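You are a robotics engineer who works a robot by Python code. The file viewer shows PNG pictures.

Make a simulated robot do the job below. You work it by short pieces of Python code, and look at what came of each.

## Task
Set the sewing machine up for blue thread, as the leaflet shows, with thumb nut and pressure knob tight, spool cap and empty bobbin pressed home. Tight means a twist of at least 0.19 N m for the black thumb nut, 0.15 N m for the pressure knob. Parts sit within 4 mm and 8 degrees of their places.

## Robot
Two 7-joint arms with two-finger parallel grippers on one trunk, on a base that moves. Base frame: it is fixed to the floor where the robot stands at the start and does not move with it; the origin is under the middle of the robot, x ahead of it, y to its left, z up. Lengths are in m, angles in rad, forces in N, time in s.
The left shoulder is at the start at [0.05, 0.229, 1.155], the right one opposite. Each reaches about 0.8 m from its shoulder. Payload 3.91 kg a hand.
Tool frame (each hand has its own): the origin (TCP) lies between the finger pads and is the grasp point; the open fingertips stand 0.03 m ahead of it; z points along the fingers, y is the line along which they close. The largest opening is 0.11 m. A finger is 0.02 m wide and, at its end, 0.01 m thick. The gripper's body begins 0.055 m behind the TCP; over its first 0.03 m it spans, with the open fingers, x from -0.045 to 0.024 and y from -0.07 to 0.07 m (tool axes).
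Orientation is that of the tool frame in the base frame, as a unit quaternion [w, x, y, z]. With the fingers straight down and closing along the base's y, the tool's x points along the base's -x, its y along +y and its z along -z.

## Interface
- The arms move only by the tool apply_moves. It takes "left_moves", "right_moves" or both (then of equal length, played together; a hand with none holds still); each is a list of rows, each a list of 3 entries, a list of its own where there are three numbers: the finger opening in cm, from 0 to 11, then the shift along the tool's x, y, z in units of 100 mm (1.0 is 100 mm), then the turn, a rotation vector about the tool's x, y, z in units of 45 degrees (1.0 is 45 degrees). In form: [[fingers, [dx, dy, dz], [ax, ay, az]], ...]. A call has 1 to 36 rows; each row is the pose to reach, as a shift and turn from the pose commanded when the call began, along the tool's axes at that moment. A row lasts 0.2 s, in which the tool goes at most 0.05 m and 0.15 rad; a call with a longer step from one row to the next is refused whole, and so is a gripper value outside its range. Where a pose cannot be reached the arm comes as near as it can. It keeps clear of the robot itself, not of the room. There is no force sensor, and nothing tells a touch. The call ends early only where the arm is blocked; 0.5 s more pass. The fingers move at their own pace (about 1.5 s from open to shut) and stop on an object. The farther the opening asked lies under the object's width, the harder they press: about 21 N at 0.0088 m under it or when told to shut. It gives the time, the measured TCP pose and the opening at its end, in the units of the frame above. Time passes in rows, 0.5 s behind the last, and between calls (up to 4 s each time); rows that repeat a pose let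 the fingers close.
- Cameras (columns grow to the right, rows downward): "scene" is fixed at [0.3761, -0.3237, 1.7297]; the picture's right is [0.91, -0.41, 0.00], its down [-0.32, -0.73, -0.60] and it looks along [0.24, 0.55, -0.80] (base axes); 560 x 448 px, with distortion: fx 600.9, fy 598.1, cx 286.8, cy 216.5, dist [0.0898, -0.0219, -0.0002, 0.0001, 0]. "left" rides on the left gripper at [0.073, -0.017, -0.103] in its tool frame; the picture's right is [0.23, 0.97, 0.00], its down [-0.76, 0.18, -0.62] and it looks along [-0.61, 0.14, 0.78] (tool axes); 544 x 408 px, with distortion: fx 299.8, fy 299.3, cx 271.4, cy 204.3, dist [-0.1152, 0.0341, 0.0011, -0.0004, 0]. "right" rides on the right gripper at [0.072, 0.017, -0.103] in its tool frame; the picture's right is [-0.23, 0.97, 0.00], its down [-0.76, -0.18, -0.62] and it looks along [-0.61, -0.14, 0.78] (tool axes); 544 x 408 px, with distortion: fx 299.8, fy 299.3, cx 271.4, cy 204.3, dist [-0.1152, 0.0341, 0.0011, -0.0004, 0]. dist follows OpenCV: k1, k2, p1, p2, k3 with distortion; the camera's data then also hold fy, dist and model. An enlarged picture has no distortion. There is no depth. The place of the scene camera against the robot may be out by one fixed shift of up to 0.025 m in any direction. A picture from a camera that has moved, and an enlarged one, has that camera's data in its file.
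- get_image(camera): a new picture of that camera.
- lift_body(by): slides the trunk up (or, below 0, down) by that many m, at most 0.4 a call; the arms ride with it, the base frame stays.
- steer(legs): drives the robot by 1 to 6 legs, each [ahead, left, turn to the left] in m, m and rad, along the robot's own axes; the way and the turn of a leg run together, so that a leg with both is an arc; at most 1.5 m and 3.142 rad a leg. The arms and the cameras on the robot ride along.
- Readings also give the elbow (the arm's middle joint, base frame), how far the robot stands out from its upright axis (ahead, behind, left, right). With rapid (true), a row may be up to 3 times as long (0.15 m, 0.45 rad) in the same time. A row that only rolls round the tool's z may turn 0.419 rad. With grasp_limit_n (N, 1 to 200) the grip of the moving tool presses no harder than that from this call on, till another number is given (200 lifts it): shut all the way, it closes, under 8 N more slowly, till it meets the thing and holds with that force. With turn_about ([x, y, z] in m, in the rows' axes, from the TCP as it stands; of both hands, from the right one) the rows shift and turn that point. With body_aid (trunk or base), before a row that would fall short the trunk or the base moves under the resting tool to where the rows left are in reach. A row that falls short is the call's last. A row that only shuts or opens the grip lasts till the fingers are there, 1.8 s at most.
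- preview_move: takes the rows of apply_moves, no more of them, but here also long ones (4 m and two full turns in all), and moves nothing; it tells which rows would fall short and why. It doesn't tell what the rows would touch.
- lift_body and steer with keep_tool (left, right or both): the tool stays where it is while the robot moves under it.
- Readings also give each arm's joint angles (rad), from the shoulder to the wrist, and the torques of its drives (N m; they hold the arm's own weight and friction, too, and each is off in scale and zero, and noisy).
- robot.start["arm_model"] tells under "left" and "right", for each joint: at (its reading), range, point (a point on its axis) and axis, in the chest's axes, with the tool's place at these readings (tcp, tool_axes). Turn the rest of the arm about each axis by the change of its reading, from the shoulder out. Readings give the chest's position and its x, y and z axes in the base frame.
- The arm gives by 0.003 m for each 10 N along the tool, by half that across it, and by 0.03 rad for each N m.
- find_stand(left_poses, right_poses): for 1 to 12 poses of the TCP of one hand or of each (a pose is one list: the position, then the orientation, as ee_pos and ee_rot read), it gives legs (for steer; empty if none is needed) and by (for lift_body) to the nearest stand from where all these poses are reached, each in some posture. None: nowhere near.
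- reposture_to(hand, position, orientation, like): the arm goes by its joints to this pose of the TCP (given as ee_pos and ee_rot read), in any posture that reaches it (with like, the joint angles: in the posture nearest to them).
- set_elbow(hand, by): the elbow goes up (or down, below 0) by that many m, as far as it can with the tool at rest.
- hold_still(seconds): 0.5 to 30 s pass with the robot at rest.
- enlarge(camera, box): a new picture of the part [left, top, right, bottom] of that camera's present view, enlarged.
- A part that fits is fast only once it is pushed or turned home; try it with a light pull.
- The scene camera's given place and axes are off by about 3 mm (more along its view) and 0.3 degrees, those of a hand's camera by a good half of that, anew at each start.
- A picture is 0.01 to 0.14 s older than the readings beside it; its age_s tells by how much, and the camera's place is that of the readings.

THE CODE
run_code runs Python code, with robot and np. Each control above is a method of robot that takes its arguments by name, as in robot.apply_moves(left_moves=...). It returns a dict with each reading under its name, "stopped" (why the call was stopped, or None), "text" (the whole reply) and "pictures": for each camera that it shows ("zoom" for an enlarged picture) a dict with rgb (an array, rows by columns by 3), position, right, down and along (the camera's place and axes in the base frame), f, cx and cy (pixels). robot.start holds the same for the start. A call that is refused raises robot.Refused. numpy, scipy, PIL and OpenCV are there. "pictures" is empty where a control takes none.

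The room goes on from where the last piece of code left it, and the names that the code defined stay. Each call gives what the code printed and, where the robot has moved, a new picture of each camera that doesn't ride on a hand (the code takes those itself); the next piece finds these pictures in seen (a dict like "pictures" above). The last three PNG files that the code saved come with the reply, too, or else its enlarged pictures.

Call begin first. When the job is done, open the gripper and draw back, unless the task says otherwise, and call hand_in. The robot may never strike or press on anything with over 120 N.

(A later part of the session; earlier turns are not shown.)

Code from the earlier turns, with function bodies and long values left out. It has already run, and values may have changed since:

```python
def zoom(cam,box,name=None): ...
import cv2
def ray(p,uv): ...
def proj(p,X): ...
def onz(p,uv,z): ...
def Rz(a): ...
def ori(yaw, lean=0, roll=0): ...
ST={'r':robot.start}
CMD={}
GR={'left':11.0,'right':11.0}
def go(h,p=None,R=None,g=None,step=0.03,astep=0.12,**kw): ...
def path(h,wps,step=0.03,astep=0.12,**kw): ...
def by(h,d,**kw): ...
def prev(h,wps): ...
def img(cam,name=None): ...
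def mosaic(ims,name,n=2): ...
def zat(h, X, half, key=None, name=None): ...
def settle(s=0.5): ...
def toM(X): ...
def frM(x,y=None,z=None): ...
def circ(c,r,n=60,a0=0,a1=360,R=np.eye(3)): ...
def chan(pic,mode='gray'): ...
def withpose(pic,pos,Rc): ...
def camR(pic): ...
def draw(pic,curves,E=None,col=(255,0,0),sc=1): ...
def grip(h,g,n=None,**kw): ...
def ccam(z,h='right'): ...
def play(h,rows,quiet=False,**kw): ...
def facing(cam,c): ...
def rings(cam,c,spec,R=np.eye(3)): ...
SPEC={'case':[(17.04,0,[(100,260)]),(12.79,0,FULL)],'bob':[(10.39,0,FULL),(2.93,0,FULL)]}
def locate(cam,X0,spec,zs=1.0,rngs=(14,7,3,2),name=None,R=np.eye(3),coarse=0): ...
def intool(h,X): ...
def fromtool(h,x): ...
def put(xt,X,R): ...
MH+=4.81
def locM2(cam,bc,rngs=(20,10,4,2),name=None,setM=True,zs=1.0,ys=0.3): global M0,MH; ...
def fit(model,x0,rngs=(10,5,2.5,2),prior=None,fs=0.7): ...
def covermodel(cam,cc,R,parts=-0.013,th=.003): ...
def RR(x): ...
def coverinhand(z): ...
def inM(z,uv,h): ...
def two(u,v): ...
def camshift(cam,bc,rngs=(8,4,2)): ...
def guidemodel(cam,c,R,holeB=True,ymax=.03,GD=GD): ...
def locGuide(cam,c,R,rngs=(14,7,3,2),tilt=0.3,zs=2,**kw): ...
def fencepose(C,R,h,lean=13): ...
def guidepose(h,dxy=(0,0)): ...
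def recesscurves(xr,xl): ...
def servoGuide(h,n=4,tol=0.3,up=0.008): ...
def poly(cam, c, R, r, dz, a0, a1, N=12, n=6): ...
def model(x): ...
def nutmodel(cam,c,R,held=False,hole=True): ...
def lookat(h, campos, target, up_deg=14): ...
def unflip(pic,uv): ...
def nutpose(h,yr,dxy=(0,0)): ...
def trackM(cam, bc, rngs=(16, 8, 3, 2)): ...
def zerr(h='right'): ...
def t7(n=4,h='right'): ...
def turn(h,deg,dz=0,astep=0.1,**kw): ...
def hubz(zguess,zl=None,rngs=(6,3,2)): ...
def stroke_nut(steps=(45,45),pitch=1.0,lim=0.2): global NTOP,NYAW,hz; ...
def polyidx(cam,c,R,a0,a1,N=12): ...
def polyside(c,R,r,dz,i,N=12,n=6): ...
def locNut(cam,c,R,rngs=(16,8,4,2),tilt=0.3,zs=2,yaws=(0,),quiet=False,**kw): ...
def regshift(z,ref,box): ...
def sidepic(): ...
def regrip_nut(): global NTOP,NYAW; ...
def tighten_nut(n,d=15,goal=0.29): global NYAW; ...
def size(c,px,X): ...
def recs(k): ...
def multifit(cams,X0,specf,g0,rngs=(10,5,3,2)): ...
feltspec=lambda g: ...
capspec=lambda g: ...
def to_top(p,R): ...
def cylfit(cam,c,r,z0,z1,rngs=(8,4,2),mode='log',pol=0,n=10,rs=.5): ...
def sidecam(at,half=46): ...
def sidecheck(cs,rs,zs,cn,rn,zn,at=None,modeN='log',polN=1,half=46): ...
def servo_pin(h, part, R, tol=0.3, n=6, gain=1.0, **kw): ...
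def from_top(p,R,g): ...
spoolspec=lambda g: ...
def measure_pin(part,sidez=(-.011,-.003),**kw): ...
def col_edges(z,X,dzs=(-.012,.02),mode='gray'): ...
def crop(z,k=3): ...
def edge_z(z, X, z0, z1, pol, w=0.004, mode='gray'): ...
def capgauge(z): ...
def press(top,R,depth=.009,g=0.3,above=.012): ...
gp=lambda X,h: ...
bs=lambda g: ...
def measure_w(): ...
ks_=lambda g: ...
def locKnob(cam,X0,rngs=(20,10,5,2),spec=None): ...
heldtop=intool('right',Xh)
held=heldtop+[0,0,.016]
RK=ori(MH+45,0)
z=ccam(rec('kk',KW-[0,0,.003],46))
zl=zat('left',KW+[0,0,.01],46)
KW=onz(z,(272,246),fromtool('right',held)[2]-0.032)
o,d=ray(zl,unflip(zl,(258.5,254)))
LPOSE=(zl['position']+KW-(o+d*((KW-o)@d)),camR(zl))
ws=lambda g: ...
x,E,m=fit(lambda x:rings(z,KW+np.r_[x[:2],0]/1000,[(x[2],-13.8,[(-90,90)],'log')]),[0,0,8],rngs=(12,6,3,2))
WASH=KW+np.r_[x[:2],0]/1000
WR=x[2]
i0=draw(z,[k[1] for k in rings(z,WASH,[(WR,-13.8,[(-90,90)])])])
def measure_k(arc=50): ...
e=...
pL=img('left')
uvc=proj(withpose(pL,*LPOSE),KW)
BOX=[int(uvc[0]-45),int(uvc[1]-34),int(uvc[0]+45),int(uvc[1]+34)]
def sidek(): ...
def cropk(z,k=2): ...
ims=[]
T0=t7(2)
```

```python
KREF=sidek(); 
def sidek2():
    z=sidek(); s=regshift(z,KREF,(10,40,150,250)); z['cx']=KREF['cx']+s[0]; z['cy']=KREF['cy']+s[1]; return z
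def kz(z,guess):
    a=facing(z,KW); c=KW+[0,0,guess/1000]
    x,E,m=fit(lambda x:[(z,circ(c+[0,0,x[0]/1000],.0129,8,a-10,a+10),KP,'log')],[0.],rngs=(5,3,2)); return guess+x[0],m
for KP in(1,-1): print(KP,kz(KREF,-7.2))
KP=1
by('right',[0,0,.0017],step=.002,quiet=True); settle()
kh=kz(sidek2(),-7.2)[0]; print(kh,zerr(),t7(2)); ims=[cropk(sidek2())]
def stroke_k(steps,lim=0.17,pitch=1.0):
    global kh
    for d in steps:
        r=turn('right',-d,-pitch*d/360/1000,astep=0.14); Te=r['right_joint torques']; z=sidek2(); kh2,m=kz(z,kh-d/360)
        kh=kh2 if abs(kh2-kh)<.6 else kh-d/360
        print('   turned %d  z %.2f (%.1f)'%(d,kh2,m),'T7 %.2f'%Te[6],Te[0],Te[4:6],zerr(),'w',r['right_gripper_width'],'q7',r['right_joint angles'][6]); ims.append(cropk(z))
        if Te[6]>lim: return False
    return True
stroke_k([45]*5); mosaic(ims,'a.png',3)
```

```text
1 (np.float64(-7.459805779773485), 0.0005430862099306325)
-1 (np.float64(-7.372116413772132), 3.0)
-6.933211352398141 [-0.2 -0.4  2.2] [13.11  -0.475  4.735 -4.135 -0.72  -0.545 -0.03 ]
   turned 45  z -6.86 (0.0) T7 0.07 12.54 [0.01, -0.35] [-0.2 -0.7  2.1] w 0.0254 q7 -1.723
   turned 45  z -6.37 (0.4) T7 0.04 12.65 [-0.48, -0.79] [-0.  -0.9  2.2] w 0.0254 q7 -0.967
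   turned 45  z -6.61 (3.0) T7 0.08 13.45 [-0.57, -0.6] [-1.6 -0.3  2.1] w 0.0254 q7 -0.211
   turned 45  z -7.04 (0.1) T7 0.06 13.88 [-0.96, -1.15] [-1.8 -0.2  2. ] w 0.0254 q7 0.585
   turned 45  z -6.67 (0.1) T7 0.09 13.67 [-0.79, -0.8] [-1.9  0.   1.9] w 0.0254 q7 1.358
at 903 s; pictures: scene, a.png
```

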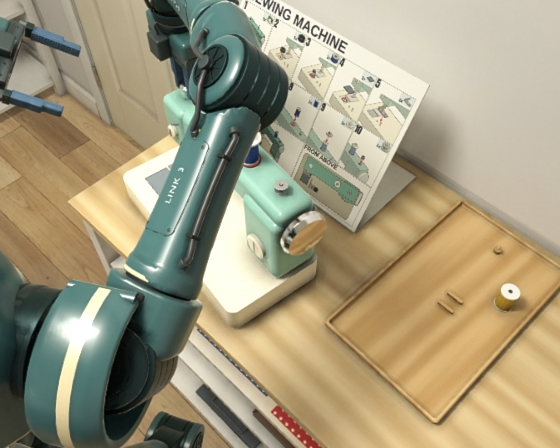

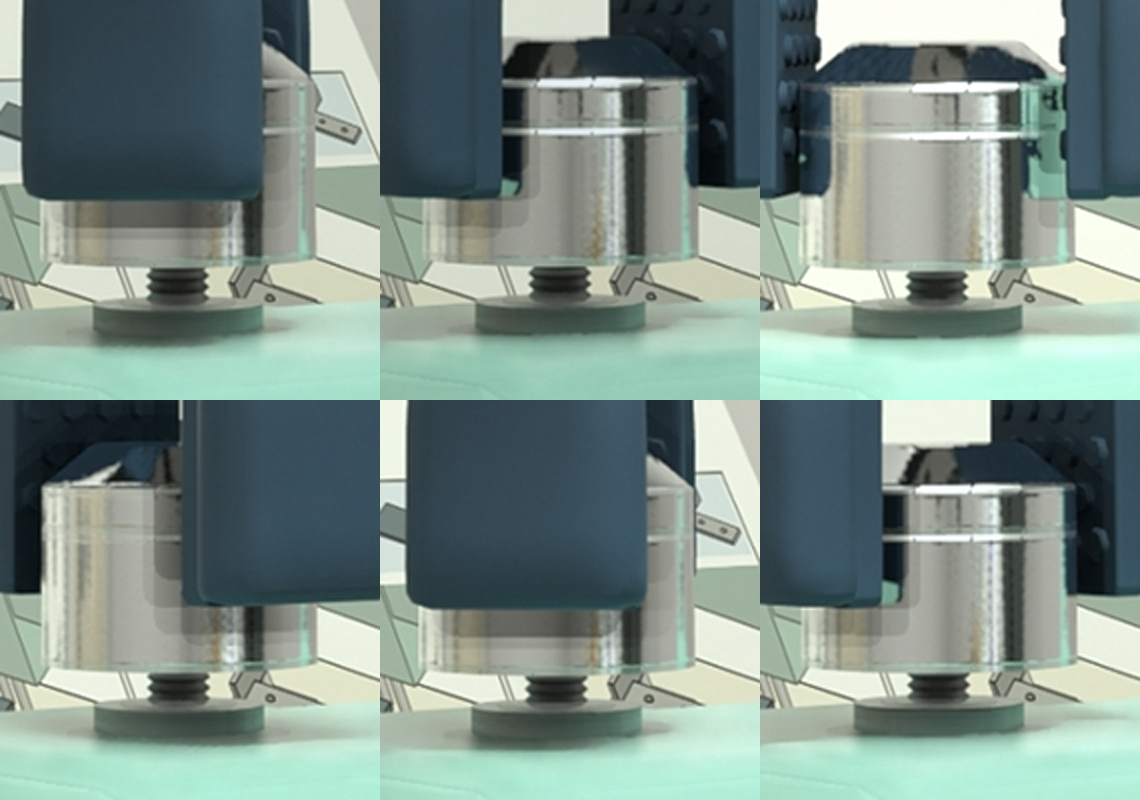

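```python
def sidek2():
    z=sidek(); s=regshift(z,KREF,(205,112,345,146)); z['cx']=KREF['cx']+s[0]; z['cy']=KREF['cy']+s[1]; return z
kh=kz(sidek2(),-8.0)[0]; print(kh)
KC=fromtool('right',heldtop)+[0,0,.001]   # knob shoulder
def regrip_k(yr=55):
    global KC
    grip('right',3.35)
    R=ori(MH+yr,0); p,R0=CMD['right']; tot=(MH+yr-np.degrees(np.arctan2(-R0[1,0],-R0[0,0])))%360
    pt=put(np.array([0,0,.0215]),KC,R); n=int(np.ceil(tot/7.5))
    play('right',[(p+(pt-p)*(i/n),Rz(tot*i/n)@R0,GR['right']) for i in range(1,n+1)],quiet=True); settle()
    for it in range(3):
        z=ccam(zat('right',KC,48)); X,im=locKnob(z,KC,spec=SPEC['knobheld'],rngs=(16,8,4,2)); e=intool('right',X)
        if np.abs(e[:2]).max()<0.0005 or it==2 or np.abs(e[:2]).max()>.003: break
        by('right',CMD['right'][1]@np.r_[e[:2],0]*.8,quiet=True); settle()
    KC[:2]=CMD['right'][0][:2]
    return im,grip('right',0)
ims=[]
for k in range(3):
    im,w=regrip_k(); print('regrip',w); ok=stroke_k([60]*4,lim=0.16); KC[2]-=0.00067
    if not ok: break
mosaic([im]+ims[3::4],'a.png',2)
```

```text
-8.722692635599362
knob [0.5483 0.4525 1.0417] [-1.07 -0.97 -0.75] res 0.53
knob [0.5487 0.4522 1.0417] [-0.68 -1.27 -0.84] res 0.63
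regrip 0.025
   turned 60  z -8.99 (0.1) T7 0.16 14.01 [-0.08, -0.2] [0.8 1.  2.4] w 0.025 q7 -1.587
   turned 60  z -9.00 (0.1) T7 0.07 14.12 [-0.36, -0.22] [0.8 1.  2.4] w 0.025 q7 -0.56
   turned 60  z -8.77 (0.2) T7 0.07 12.62 [-0.12, -0.26] [0.8 1.  2.3] w 0.025 q7 0.454
   turned 60  z -9.25 (0.0) T7 0.12 13.83 [-0.09, -0.34] [0.8 1.1 2.4] w 0.025 q7 1.452
knob [0.5482 0.4529 1.041 ] [-0.33  0.15 -0.53] res 0.55
regrip 0.0246
   turned 60  z -9.63 (0.1) T7 0.07 14.05 [-0.15, -0.23] [-0.8  1.7  2.5] w 0.0246 q7 -1.583
   turned 60  z -10.01 (0.1) T7 0.07 13.95 [-0.13, -0.37] [-0.7  1.9  2.5] w 0.0246 q7 -0.559
   turned 60  z -9.32 (0.1) T7 0.08 13.1 [-0.58, -0.07] [-0.4  1.9  2.5] w 0.0246 q7 0.456
   turned 60  z -10.09 (0.0) T7 0.10 13.29 [0.0, -0.26] [-0.3  1.2  1.4] w 0.0246 q7 1.456
knob [0.5486 0.4529 1.0403] [ 0.06  0.14 -0.08] res 0.73
regrip 0.025
   turned 60  z -10.52 (0.2) T7 0.08 14.14 [-0.12, -0.28] [-0.2  1.1  0.7] w 0.0249 q7 -1.581
   turned 60  z -10.52 (0.2) T7 0.03 14.1 [-0.07, -0.34] [-0.2  0.9  0.7] w 0.0249 q7 -0.553
   turned 60  z -10.08 (0.1) T7 0.04 14.04 [-0.12, -0.33] [-0.3  0.9  0.7] w 0.0249 q7 0.463
   turned 60  z -10.61 (0.1) T7 0.03 13.92 [-0.21, -0.13] [-0.3  1.   0.8] w 0.0249 q7 1.466
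at 954 s; pictures: scene, a.png
```

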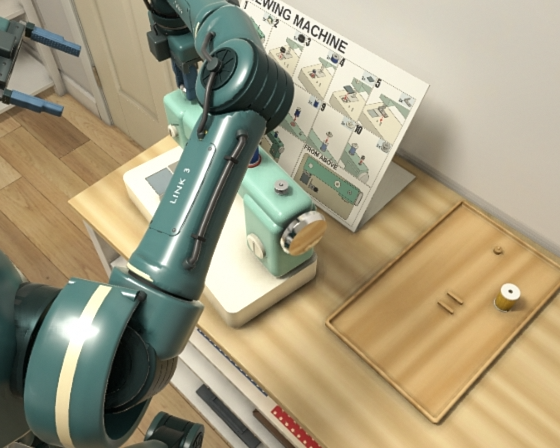

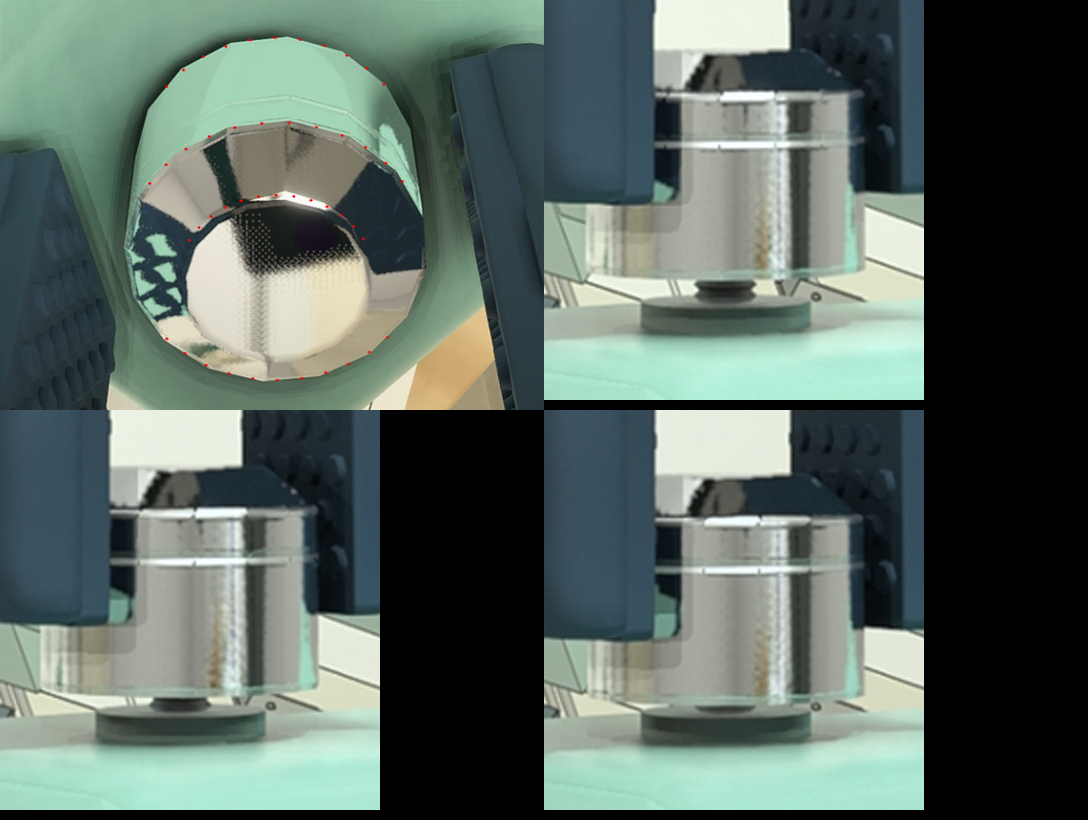

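```python
ims=[]
im,w=regrip_k(); ok=stroke_k([40]*6,lim=0.17); KC[2]-=0.00067
for k in range(3):
    if not ok: break
    im,w=regrip_k(); print('regrip',w); ok=stroke_k([20]*12,lim=0.17); KC[2]-=0.0005
mosaic([im,ims[-1]],'a.png',2)
```

```text
knob [0.5484 0.4528 1.0396] [-0.11  0.07 -0.17] res 0.69
   turned 40  z -10.63 (0.0) T7 0.08 14.43 [-0.04, -0.39] [0.8 0.1 2.8] w 0.025 q7 -1.929
   turned 40  z -10.97 (0.0) T7 0.03 14.28 [-0.14, -0.3] [ 0.7 -0.   2.7] w 0.025 q7 -1.243
   turned 40  z -11.53 (0.0) T7 0.02 14.2 [-0.59, -0.06] [ 0.8 -0.   2.8] w 0.025 q7 -0.559
   turned 40  z -11.22 (0.1) T7 0.04 14.44 [-0.73, -0.41] [0.8 0.1 2.7] w 0.025 q7 0.113
   turned 40  z -11.20 (0.0) T7 0.09 13.95 [-0.84, -0.48] [0.8 0.1 2.7] w 0.025 q7 0.798
   turned 40  z -11.50 (0.0) T7 0.03 13.95 [-0.6, 0.06] [0.8 0.1 2.7] w 0.025 q7 1.464
knob [0.5481 0.4523 1.039 ] [-0.42 -0.41 -0.37] res 0.64
knob [0.5478 0.4519 1.039 ] [-0.72 -0.87 -0.53] res 0.56
knob [0.5482 0.4529 1.039 ] [-0.32  0.19  0.3 ] res 0.70
regrip 0.0248
   turned 20  z -11.23 (0.0) T7 0.09 14.19 [-0.05, -0.27] [1.6 1.4 0.9] w 0.0248 q7 -2.272
   turned 20  z -11.38 (0.0) T7 0.07 14.26 [-0.47, 0.01] [1.5 1.5 0.8] w 0.0248 q7 -1.93
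   turned 20  z -11.58 (0.0) T7 0.09 14.05 [-0.54, 0.0] [0.  0.7 1.5] w 0.0248 q7 -1.583
   turned 20  z -11.53 (0.0) T7 0.12 14.0 [-0.14, -0.24] [-0.1  0.9  1.5] w 0.0248 q7 -1.232
   turned 20  z -11.49 (0.0) T7 0.07 13.53 [-0.12, -0.17] [0.  1.1 1.4] w 0.0248 q7 -0.897
   turned 20  z -11.56 (0.0) T7 0.15 13.59 [0.34, 0.37] [0.1 1.2 1.5] w 0.0248 q7 -0.552
   turned 20  z -11.44 (0.0) T7 0.13 12.65 [-0.04, 0.47] [ 1.5  2.9 -0.6] w 0.0248 q7 -0.209
   turned 20  z -11.28 (0.1) T7 0.09 13.62 [0.17, 0.3] [ 1.7  3.  -0.5] w 0.0248 q7 0.124
   turned 20  z -11.37 (0.1) T7 0.04 13.32 [0.48, 0.71] [ 1.8  2.8 -0.6] w 0.0248 q7 0.473
   turned 20  z -11.50 (0.0) T7 0.07 13.54 [0.17, 0.49] [ 2.   2.7 -0.6] w 0.0248 q7 0.806
   turned 20  z -11.64 (0.0) T7 0.13 12.58 [0.29, 0.29] [1.8 1.1 1.3] w 0.0248 q7 1.131
   turned 20  z -11.70 (0.0) T7 0.26 12.09 [0.62, 0.17] [1.8 0.9 1.3] w 0.0248 q7 1.464
at 994 s; pictures: scene, a.png
```

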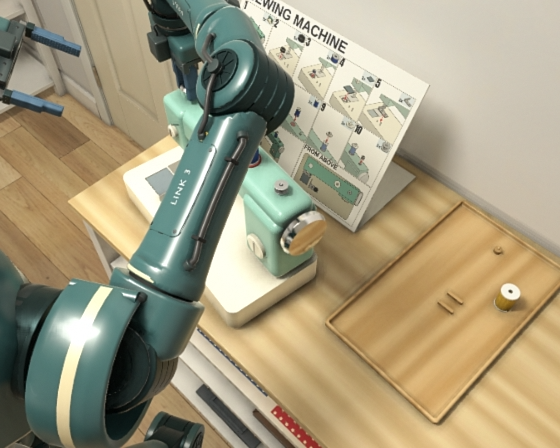

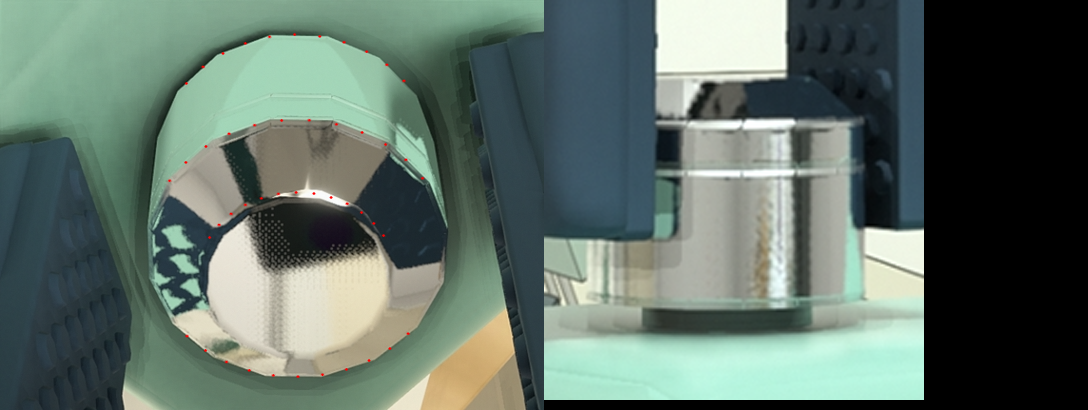

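```python
def kphase():
    C=fromtool('right',np.array([0,0,.0215])); z=ccam(zat('right',C,48)); X,_=locKnobq(z,C); best=None
    for y0 in(0,7.5,15):
        R0=Rz(y0); it=polyidx(z,X,R0,135,225,16); ib=polyidx(z,X,R0,-48,48,16)
        def mod(x):
            R=Rz(y0+x[0]); c=X+np.r_[x[1:3],0]/1000
            return [(z,polyside(c,R,x[3]/1000,0,i,16),0) for i in it]+[(z,polyside(c,R,x[3]/1000,-x[4]/1000,i,16),0) for i in ib]
        x,E,m=fit(mod,[0,0,0,13,16.3],rngs=(5,3,2),prior=lambda x:np.array([(x[3]-13)/.2,(x[4]-16.3)/.5]))
        if best is None or m<best[0]: best=(m,(y0+x[0])%22.5,draw(z,[k[1] for k in mod(x)]))
    return best
import io,contextlib
def locKnobq(z,C):
    with contextlib.redirect_stdout(io.StringIO()): return locKnob(z,C,spec=SPEC['knobheld'],rngs=(14,7,4,2))
im,w=regrip_k(); m,ph,i=kphase(); print('start',w,round(ph,1),round(m,2),t7(2)[6]); ims=[i]; nslip=0
for k in range(14):
    r=turn('right',-8); T=r['right_joint torques']; m,ph2,i=kphase(); d=((ph2-ph)+15)%22.5-15; ph=ph2; ims.append(i)
    print('T7 %.2f'%T[6],'knob turned %.1f'%(-d),'res %.2f'%m,'w',r['right_gripper_width'],T[4:6])
    nslip=nslip+1 if -d<3 else 0
    if T[6]>0.36 or nslip>=3: break
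mosaic([ims[0],ims[-2],ims[-1],cropk(sidek())],'a.png')
```

```text
knob [0.5481 0.4533 1.0385] [0.16 1.3  0.22] res 0.71
knob [0.5488 0.4529 1.0385] [0.9  0.91 0.08] res 0.67
knob [0.5484 0.4533 1.0385] [0.48 1.34 0.22] res 0.82
start 0.025 5.5 0.03 0.01
T7 0.23 knob turned 0.1 res 0.01 w 0.0251 [-0.37, -0.44]
T7 0.23 knob turned 1.1 res 0.04 w 0.0248 [-0.11, -0.14]
T7 0.22 knob turned 1.9 res 0.02 w 0.0248 [-0.03, -0.39]
at 1008 s; pictures: scene, a.png
```

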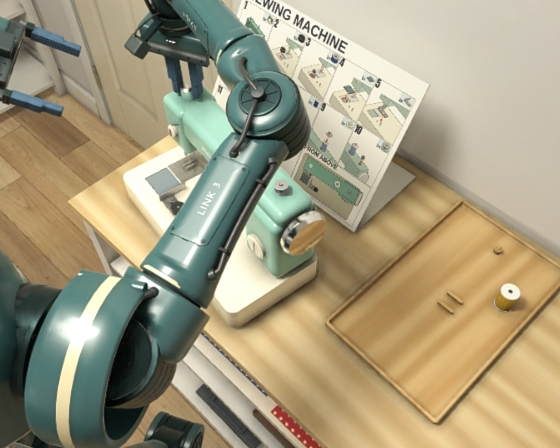

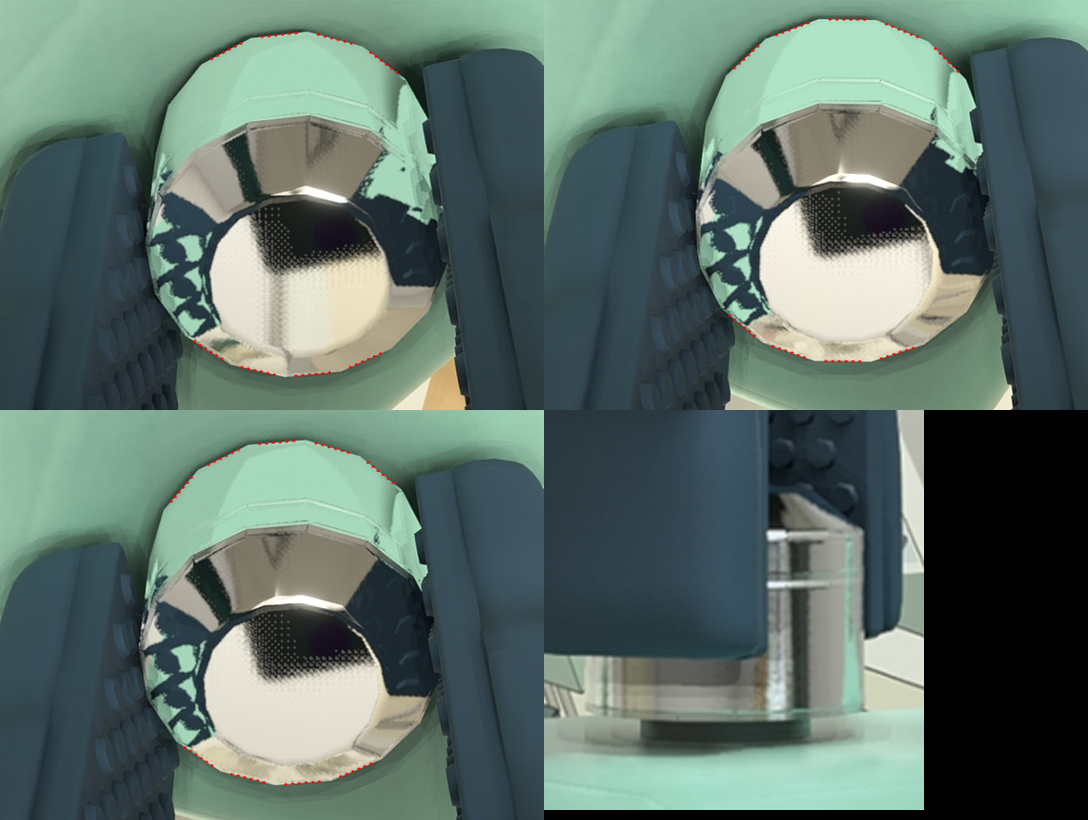

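```python
Ts=[];tot=0
for k in range(14):
    r=turn('right',-8); T=r['right_joint torques']; m,ph2,i=kphase(); d=((ph2-ph)+15)%22.5-15; ph=ph2; Ts.append(T[6]); tot-=d
    print('T7 %.2f'%T[6],'knob turned %.1f'%(-d),'res %.2f'%m,'w',r['right_gripper_width'],T[4:6])
    if T[6]>0.38: break
print(np.mean(Ts),tot)
grip('right',3.35); Tf=[turn('right',-8)['right_joint torques'][6] for k in range(8)]; print('free',Tf,np.mean(Tf))
mosaic([i,cropk(sidek())],'a.png')
```

```text
T7 0.26 knob turned 3.5 res 0.01 w 0.0248 [0.04, -0.21]
T7 0.25 knob turned 0.4 res 0.01 w 0.0255 [-0.09, -0.25]
T7 0.23 knob turned -0.3 res 0.01 w 0.0255 [-0.14, -0.15]
T7 0.14 knob turned 0.1 res 0.02 w 0.0252 [-0.26, -0.05]
T7 0.16 knob turned -0.1 res 0.02 w 0.0247 [0.01, -0.31]
T7 0.32 knob turned 2.6 res 0.02 w 0.0247 [-0.18, -0.37]
T7 0.19 knob turned 0.8 res 0.01 w 0.0247 [-0.45, -0.71]
T7 0.19 knob turned 0.5 res 0.02 w 0.0249 [-0.22, -1.0]
T7 0.19 knob turned -0.4 res 0.05 w 0.0255 [-0.09, -0.42]
T7 0.13 knob turned 0.3 res 0.05 w 0.0254 [-0.09, -0.35]
T7 0.18 knob turned -0.5 res 0.04 w 0.0248 [0.01, -0.21]
T7 0.27 knob turned 0.2 res 0.04 w 0.0248 [-0.06, -0.29]
T7 0.26 knob turned 0.7 res 0.14 w 0.0252 [-0.31, -0.42]
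T7 0.13 knob turned -0.3 res 0.18 w 0.0249 [-0.13, -0.38]
0.20714285714285716 7.566553085538423
free [-0.01, -0.02, 0.06, -0.01, 0.05, 0.01, 0.1, 0.04] 0.0275
at 1025 s; pictures: scene, a.png
```

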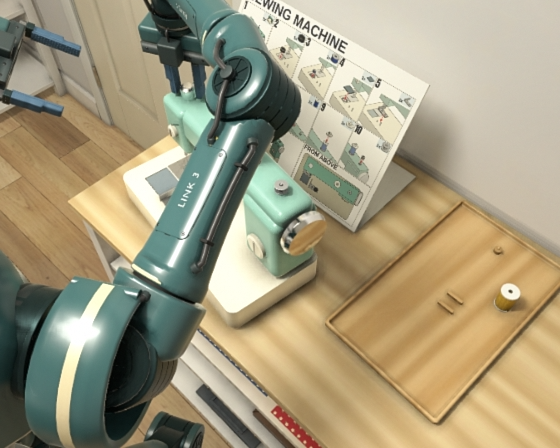

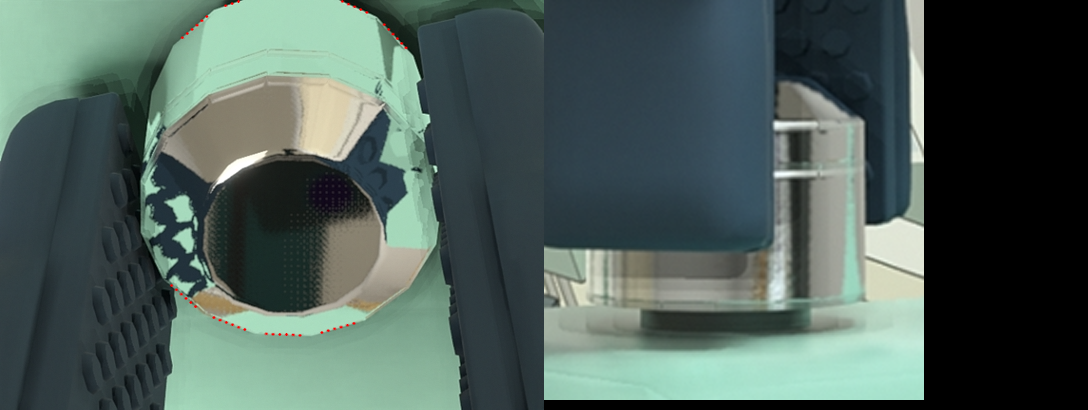

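```python
by('right',[0,0,.05],step=.008,quiet=True)
p,R0=CMD['right']; tot=(MH+13-np.degrees(np.arctan2(-R0[1,0],-R0[0,0])))%360; n=int(np.ceil(tot/7.5)); print(tot)
play('right',[(p,Rz(tot*i/n)@R0,8.0) for i in range(1,n+1)],quiet=True); settle()
i_k=zat('left',KW,46)['rgb'][::-1,::-1]; i_s=zat('left',frM(.079,-.2,.2),46)['rgb'][::-1,::-1]
path('right',[(frM(-.02,-.07,.27),ori(MH+13,5),11),(frM(-.06,-.07,.13),ori(MH+5,5))],step=.015); settle()
z=ccam(zat('right',frM(-.005,-.04,0),100)); i1=locM2(z,recesscurves(.022,.0),rngs=(24,12,5,2),setM=False,ys=1)
mosaic([i_k,i_s,z,i1],'a.png')
```

```text
158.00000000000006
right t=1036.8 pos [0.4269 0.3548 0.9857] err mm [0.3 0.2 0.1] rot err deg [ 0.16 -0.2   0.17] w 0.11 elbow [0.5934, 0.1173, 1.2345]
machine shift mm,deg [-0.66 -2.    0.04 -0.49] -> [0.4692 0.4364 0.8556] 13.04 res 0.01
at 1037 s; pictures: scene, a.png
```

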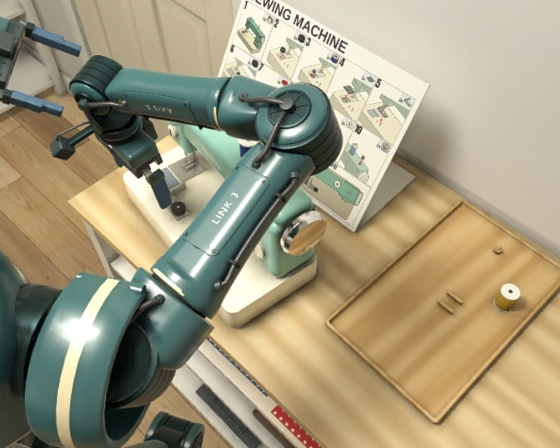

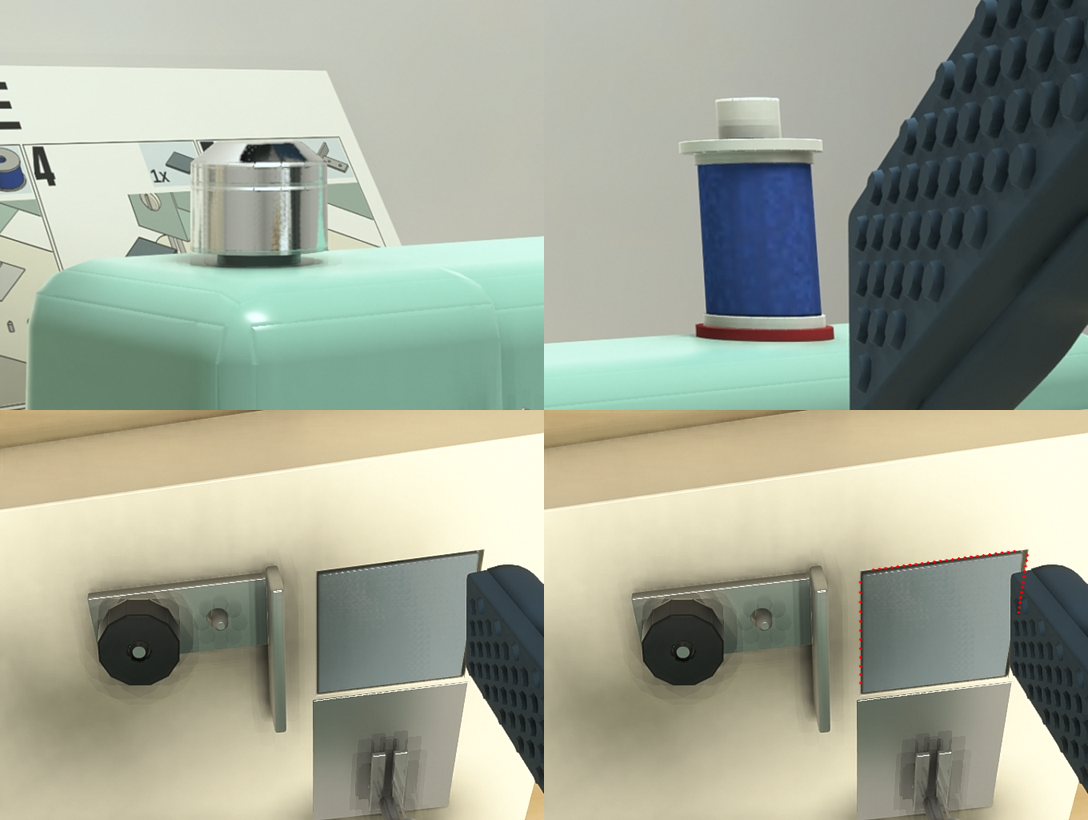

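```python
import inspect
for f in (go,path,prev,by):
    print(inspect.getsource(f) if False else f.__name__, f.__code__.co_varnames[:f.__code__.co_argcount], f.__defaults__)
for h in ('left','right'):
    print(h, CMD[h][0], np.round(CMD[h][1],3))
p,R=CMD['left']
wl=[(p+np.array([-.08,.03,.04]),R),(np.array([0.14,0.58,1.20]),ori(5,25))]
wr=[(np.array([0.41,0.34,1.15]),ori(25,5)),(np.array([0.40,0.27,1.22]),ori(35,5))]
print(prev('left',wl))
print(prev('right',wr))
```

```text
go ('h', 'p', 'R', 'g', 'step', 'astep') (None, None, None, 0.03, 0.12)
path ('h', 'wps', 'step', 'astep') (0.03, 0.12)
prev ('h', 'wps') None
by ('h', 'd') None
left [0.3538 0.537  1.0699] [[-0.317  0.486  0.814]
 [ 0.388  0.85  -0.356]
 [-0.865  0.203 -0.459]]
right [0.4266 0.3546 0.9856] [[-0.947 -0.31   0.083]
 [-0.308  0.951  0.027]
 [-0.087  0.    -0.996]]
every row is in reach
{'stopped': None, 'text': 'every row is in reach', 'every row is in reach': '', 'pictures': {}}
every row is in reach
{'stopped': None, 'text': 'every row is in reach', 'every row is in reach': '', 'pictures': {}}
at 1037 s; pictures: scene
```

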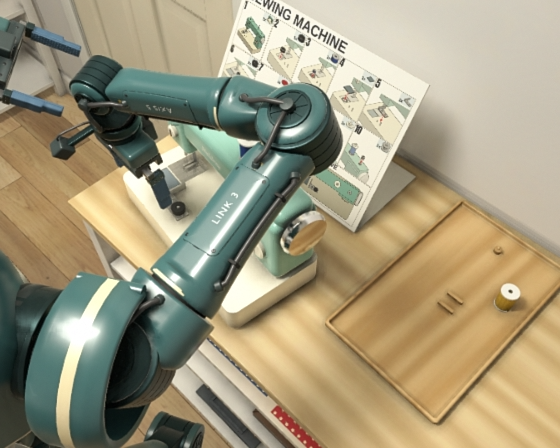

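```python
r=path('left',wl,step=.02)
print(r['stopped'] if isinstance(r,dict) else r)
r=path('right',wr,step=.02)
print(r['stopped'] if isinstance(r,dict) else r)
print(r['text'][:1500] if isinstance(r,dict) else '')
```

```text
left t=1040.7 pos [0.1402 0.5778 1.1991] err mm [ 0.2 -2.2 -0.9] rot err deg [0.16 0.02 0.09] w 0.11 elbow [-0.2052, 0.4692, 1.2752]
None
right t=1044.0 pos [0.3994 0.2691 1.2195] err mm [-0.6 -0.9 -0.5] rot err deg [0.32 0.05 0.21] w 0.11 elbow [0.5716, 0.0425, 1.3197]
None
clock: 1044.0
left_ee_pos: [0.1404, 0.5779, 1.1988]
left_ee_rot: [0.216, -0.042, 0.975, 0.01]
left_gripper_width: 0.11
left_joint angles: [-0.3, 2.049, 0.805, 1.829, 2.246, -1.428, -0.213]
left_joint torques: [7.52, 7.74, 5.37, -3.04, 0.07, 0.35, 0.04]
left_elbow: [-0.2068, 0.4694, 1.2751]
right_ee_pos: [0.3994, 0.2691, 1.2195]
right_ee_rot: [0.042, -0.302, 0.952, 0.016]
right_gripper_width: 0.11
right_joint angles: [2.323, 0.572, -1.48, 1.855, -0.894, 1.838, -1.445]
right_joint torques: [7.22, -1.95, 3.88, -4.79, -0.21, -0.29, 0.08]
right_elbow: [0.5716, 0.0425, 1.3197]
right joints allow a turn about the tool's z of: [4.887, -1.571]
trunk travel left (down, up): [-0.352, 0.151]
robot x, y, heading: [0.1209, 0.0769, 0.915]
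stands out: [0.47, 0.295, 0.569, 0.439]
chest position: [0.1201, 0.079, 1.1329]
chest axes: [[0.611, 0.7916, 0.0], [-0.7916, 0.611, -0.0001], [-0.0001, 0.0001, 1.0]]
at 1044 s; pictures: scene
```

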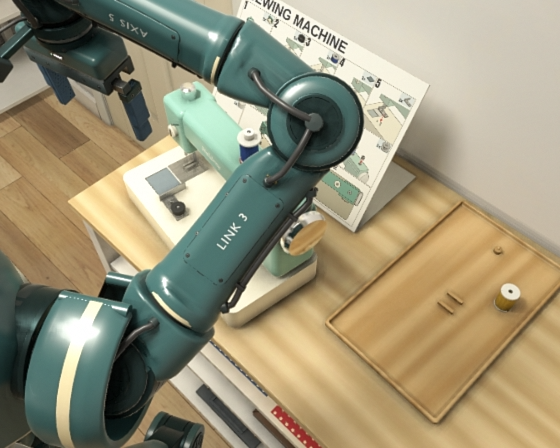

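```python
r=robot.steer(legs=[[-0.14,0,0]])
print(r['stopped'], r['text'][:900])
```

```text
None clock: 1045.6
left_ee_pos: [0.0527, 0.4673, 1.2]
left_ee_rot: [0.218, -0.042, 0.975, 0.01]
left_gripper_width: 0.11
left_joint angles: [-0.298, 2.049, 0.805, 1.831, 2.246, -1.428, -0.213]
left_joint torques: [7.39, 8.18, 5.32, -3.0, 0.06, 0.35, 0.03]
left_elbow: [-0.2924, 0.3578, 1.2768]
right_ee_pos: [0.3141, 0.1593, 1.2204]
right_ee_rot: [0.042, -0.302, 0.952, 0.014]
right_gripper_width: 0.11
right_joint angles: [2.321, 0.572, -1.48, 1.854, -0.894, 1.84, -1.447]
right_joint torques: [7.56, -1.43, 4.5, -4.51, -0.17, -0.27, 0.1]
right_elbow: [0.4863, -0.0669, 1.3166]
trunk travel left (down, up): [-0.352, 0.151]
robot x, y, heading: [0.0334, -0.0355, 0.91]
stands out: [0.469, 0.295, 0.569, 0.439]
chest position: [0.0348, -0.0317, 1.133]
chest axes: [[0.6099, 0.7925, 0.0004], [-0.7925, 0.6099, 0.0], [-0.0002, -0.0003, 1.0]]
at 1046 s; pictures: scene
```

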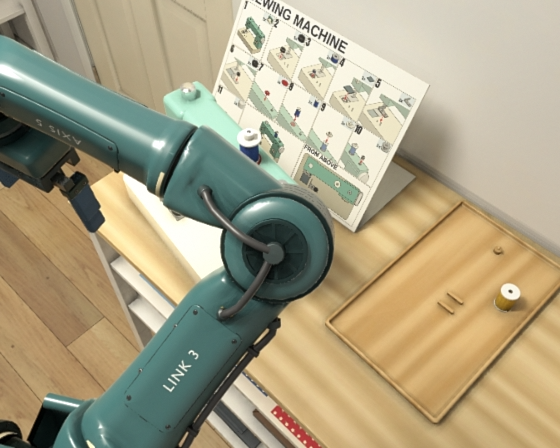

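```python
r=robot.set_elbow(hand='right',by=-0.22)
print(r['stopped'], r['right_elbow'], r['right_ee_pos'])
from PIL import Image
a=robot.get_image(camera='right')['pictures']['right']['rgb']
b=robot.get_image(camera='left')['pictures']['left']['rgb']
Image.fromarray(np.hstack([b,a]).astype(np.uint8)).save('/tmp/last_hands.png')
```

```text
None [0.5018, -0.0293, 1.2778] [0.3142, 0.1594, 1.2203]
at 1047 s; pictures: scene, last_hands.png
```

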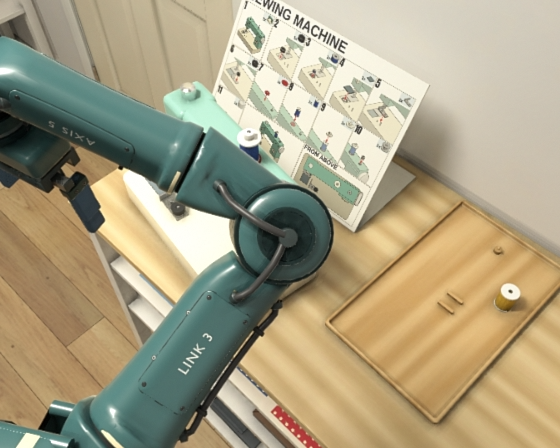

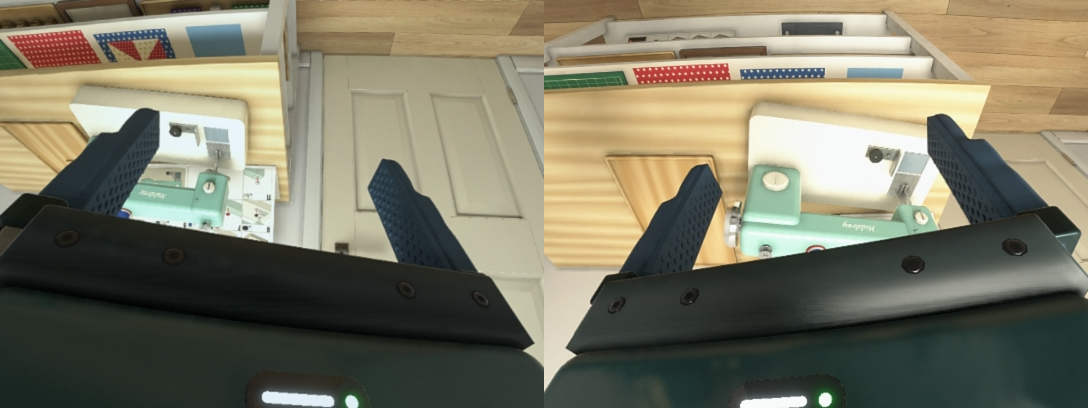

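```python
r=robot.apply_moves(right_moves=[[11,[0,0,0],[0,-0.12*k,0]] for k in (1,2,3,4,4)])
print(r['stopped'], r['right_ee_pos'], r['right_ee_rot'])
pic=robot.get_image(camera='right')['pictures']['right']
Image.fromarray(pic['rgb'].astype(np.uint8)).save('/tmp/last_r.png')
z=robot.enlarge(camera='right',box=[170,40,410,220])['pictures']['zoom']['rgb']
Image.fromarray(z.astype(np.uint8)).rotate(180).save('/tmp/last_rz.png')
```

```text
None [0.3131, 0.16, 1.2184] [0.22, -0.294, 0.928, 0.071]
at 1048 s; pictures: scene, last_r.png, last_rz.png
```

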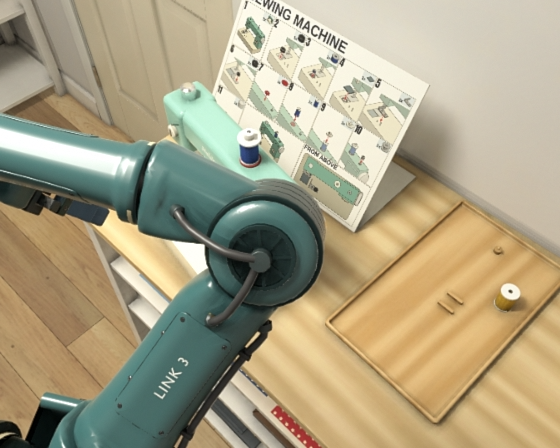

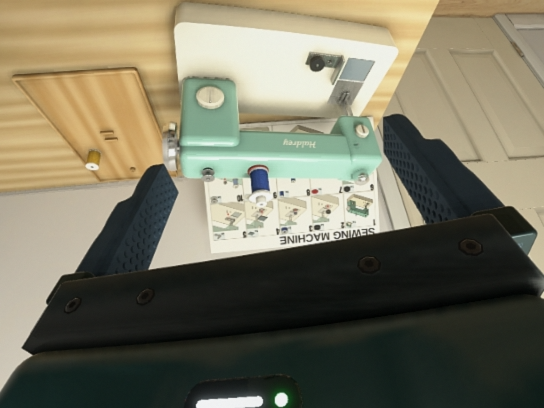

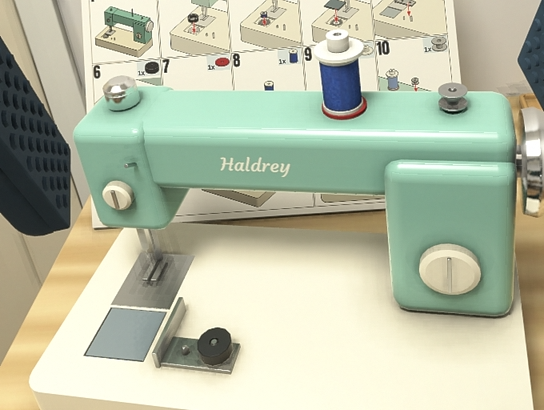

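Request:
hand_in()

```text
Handed in.
```

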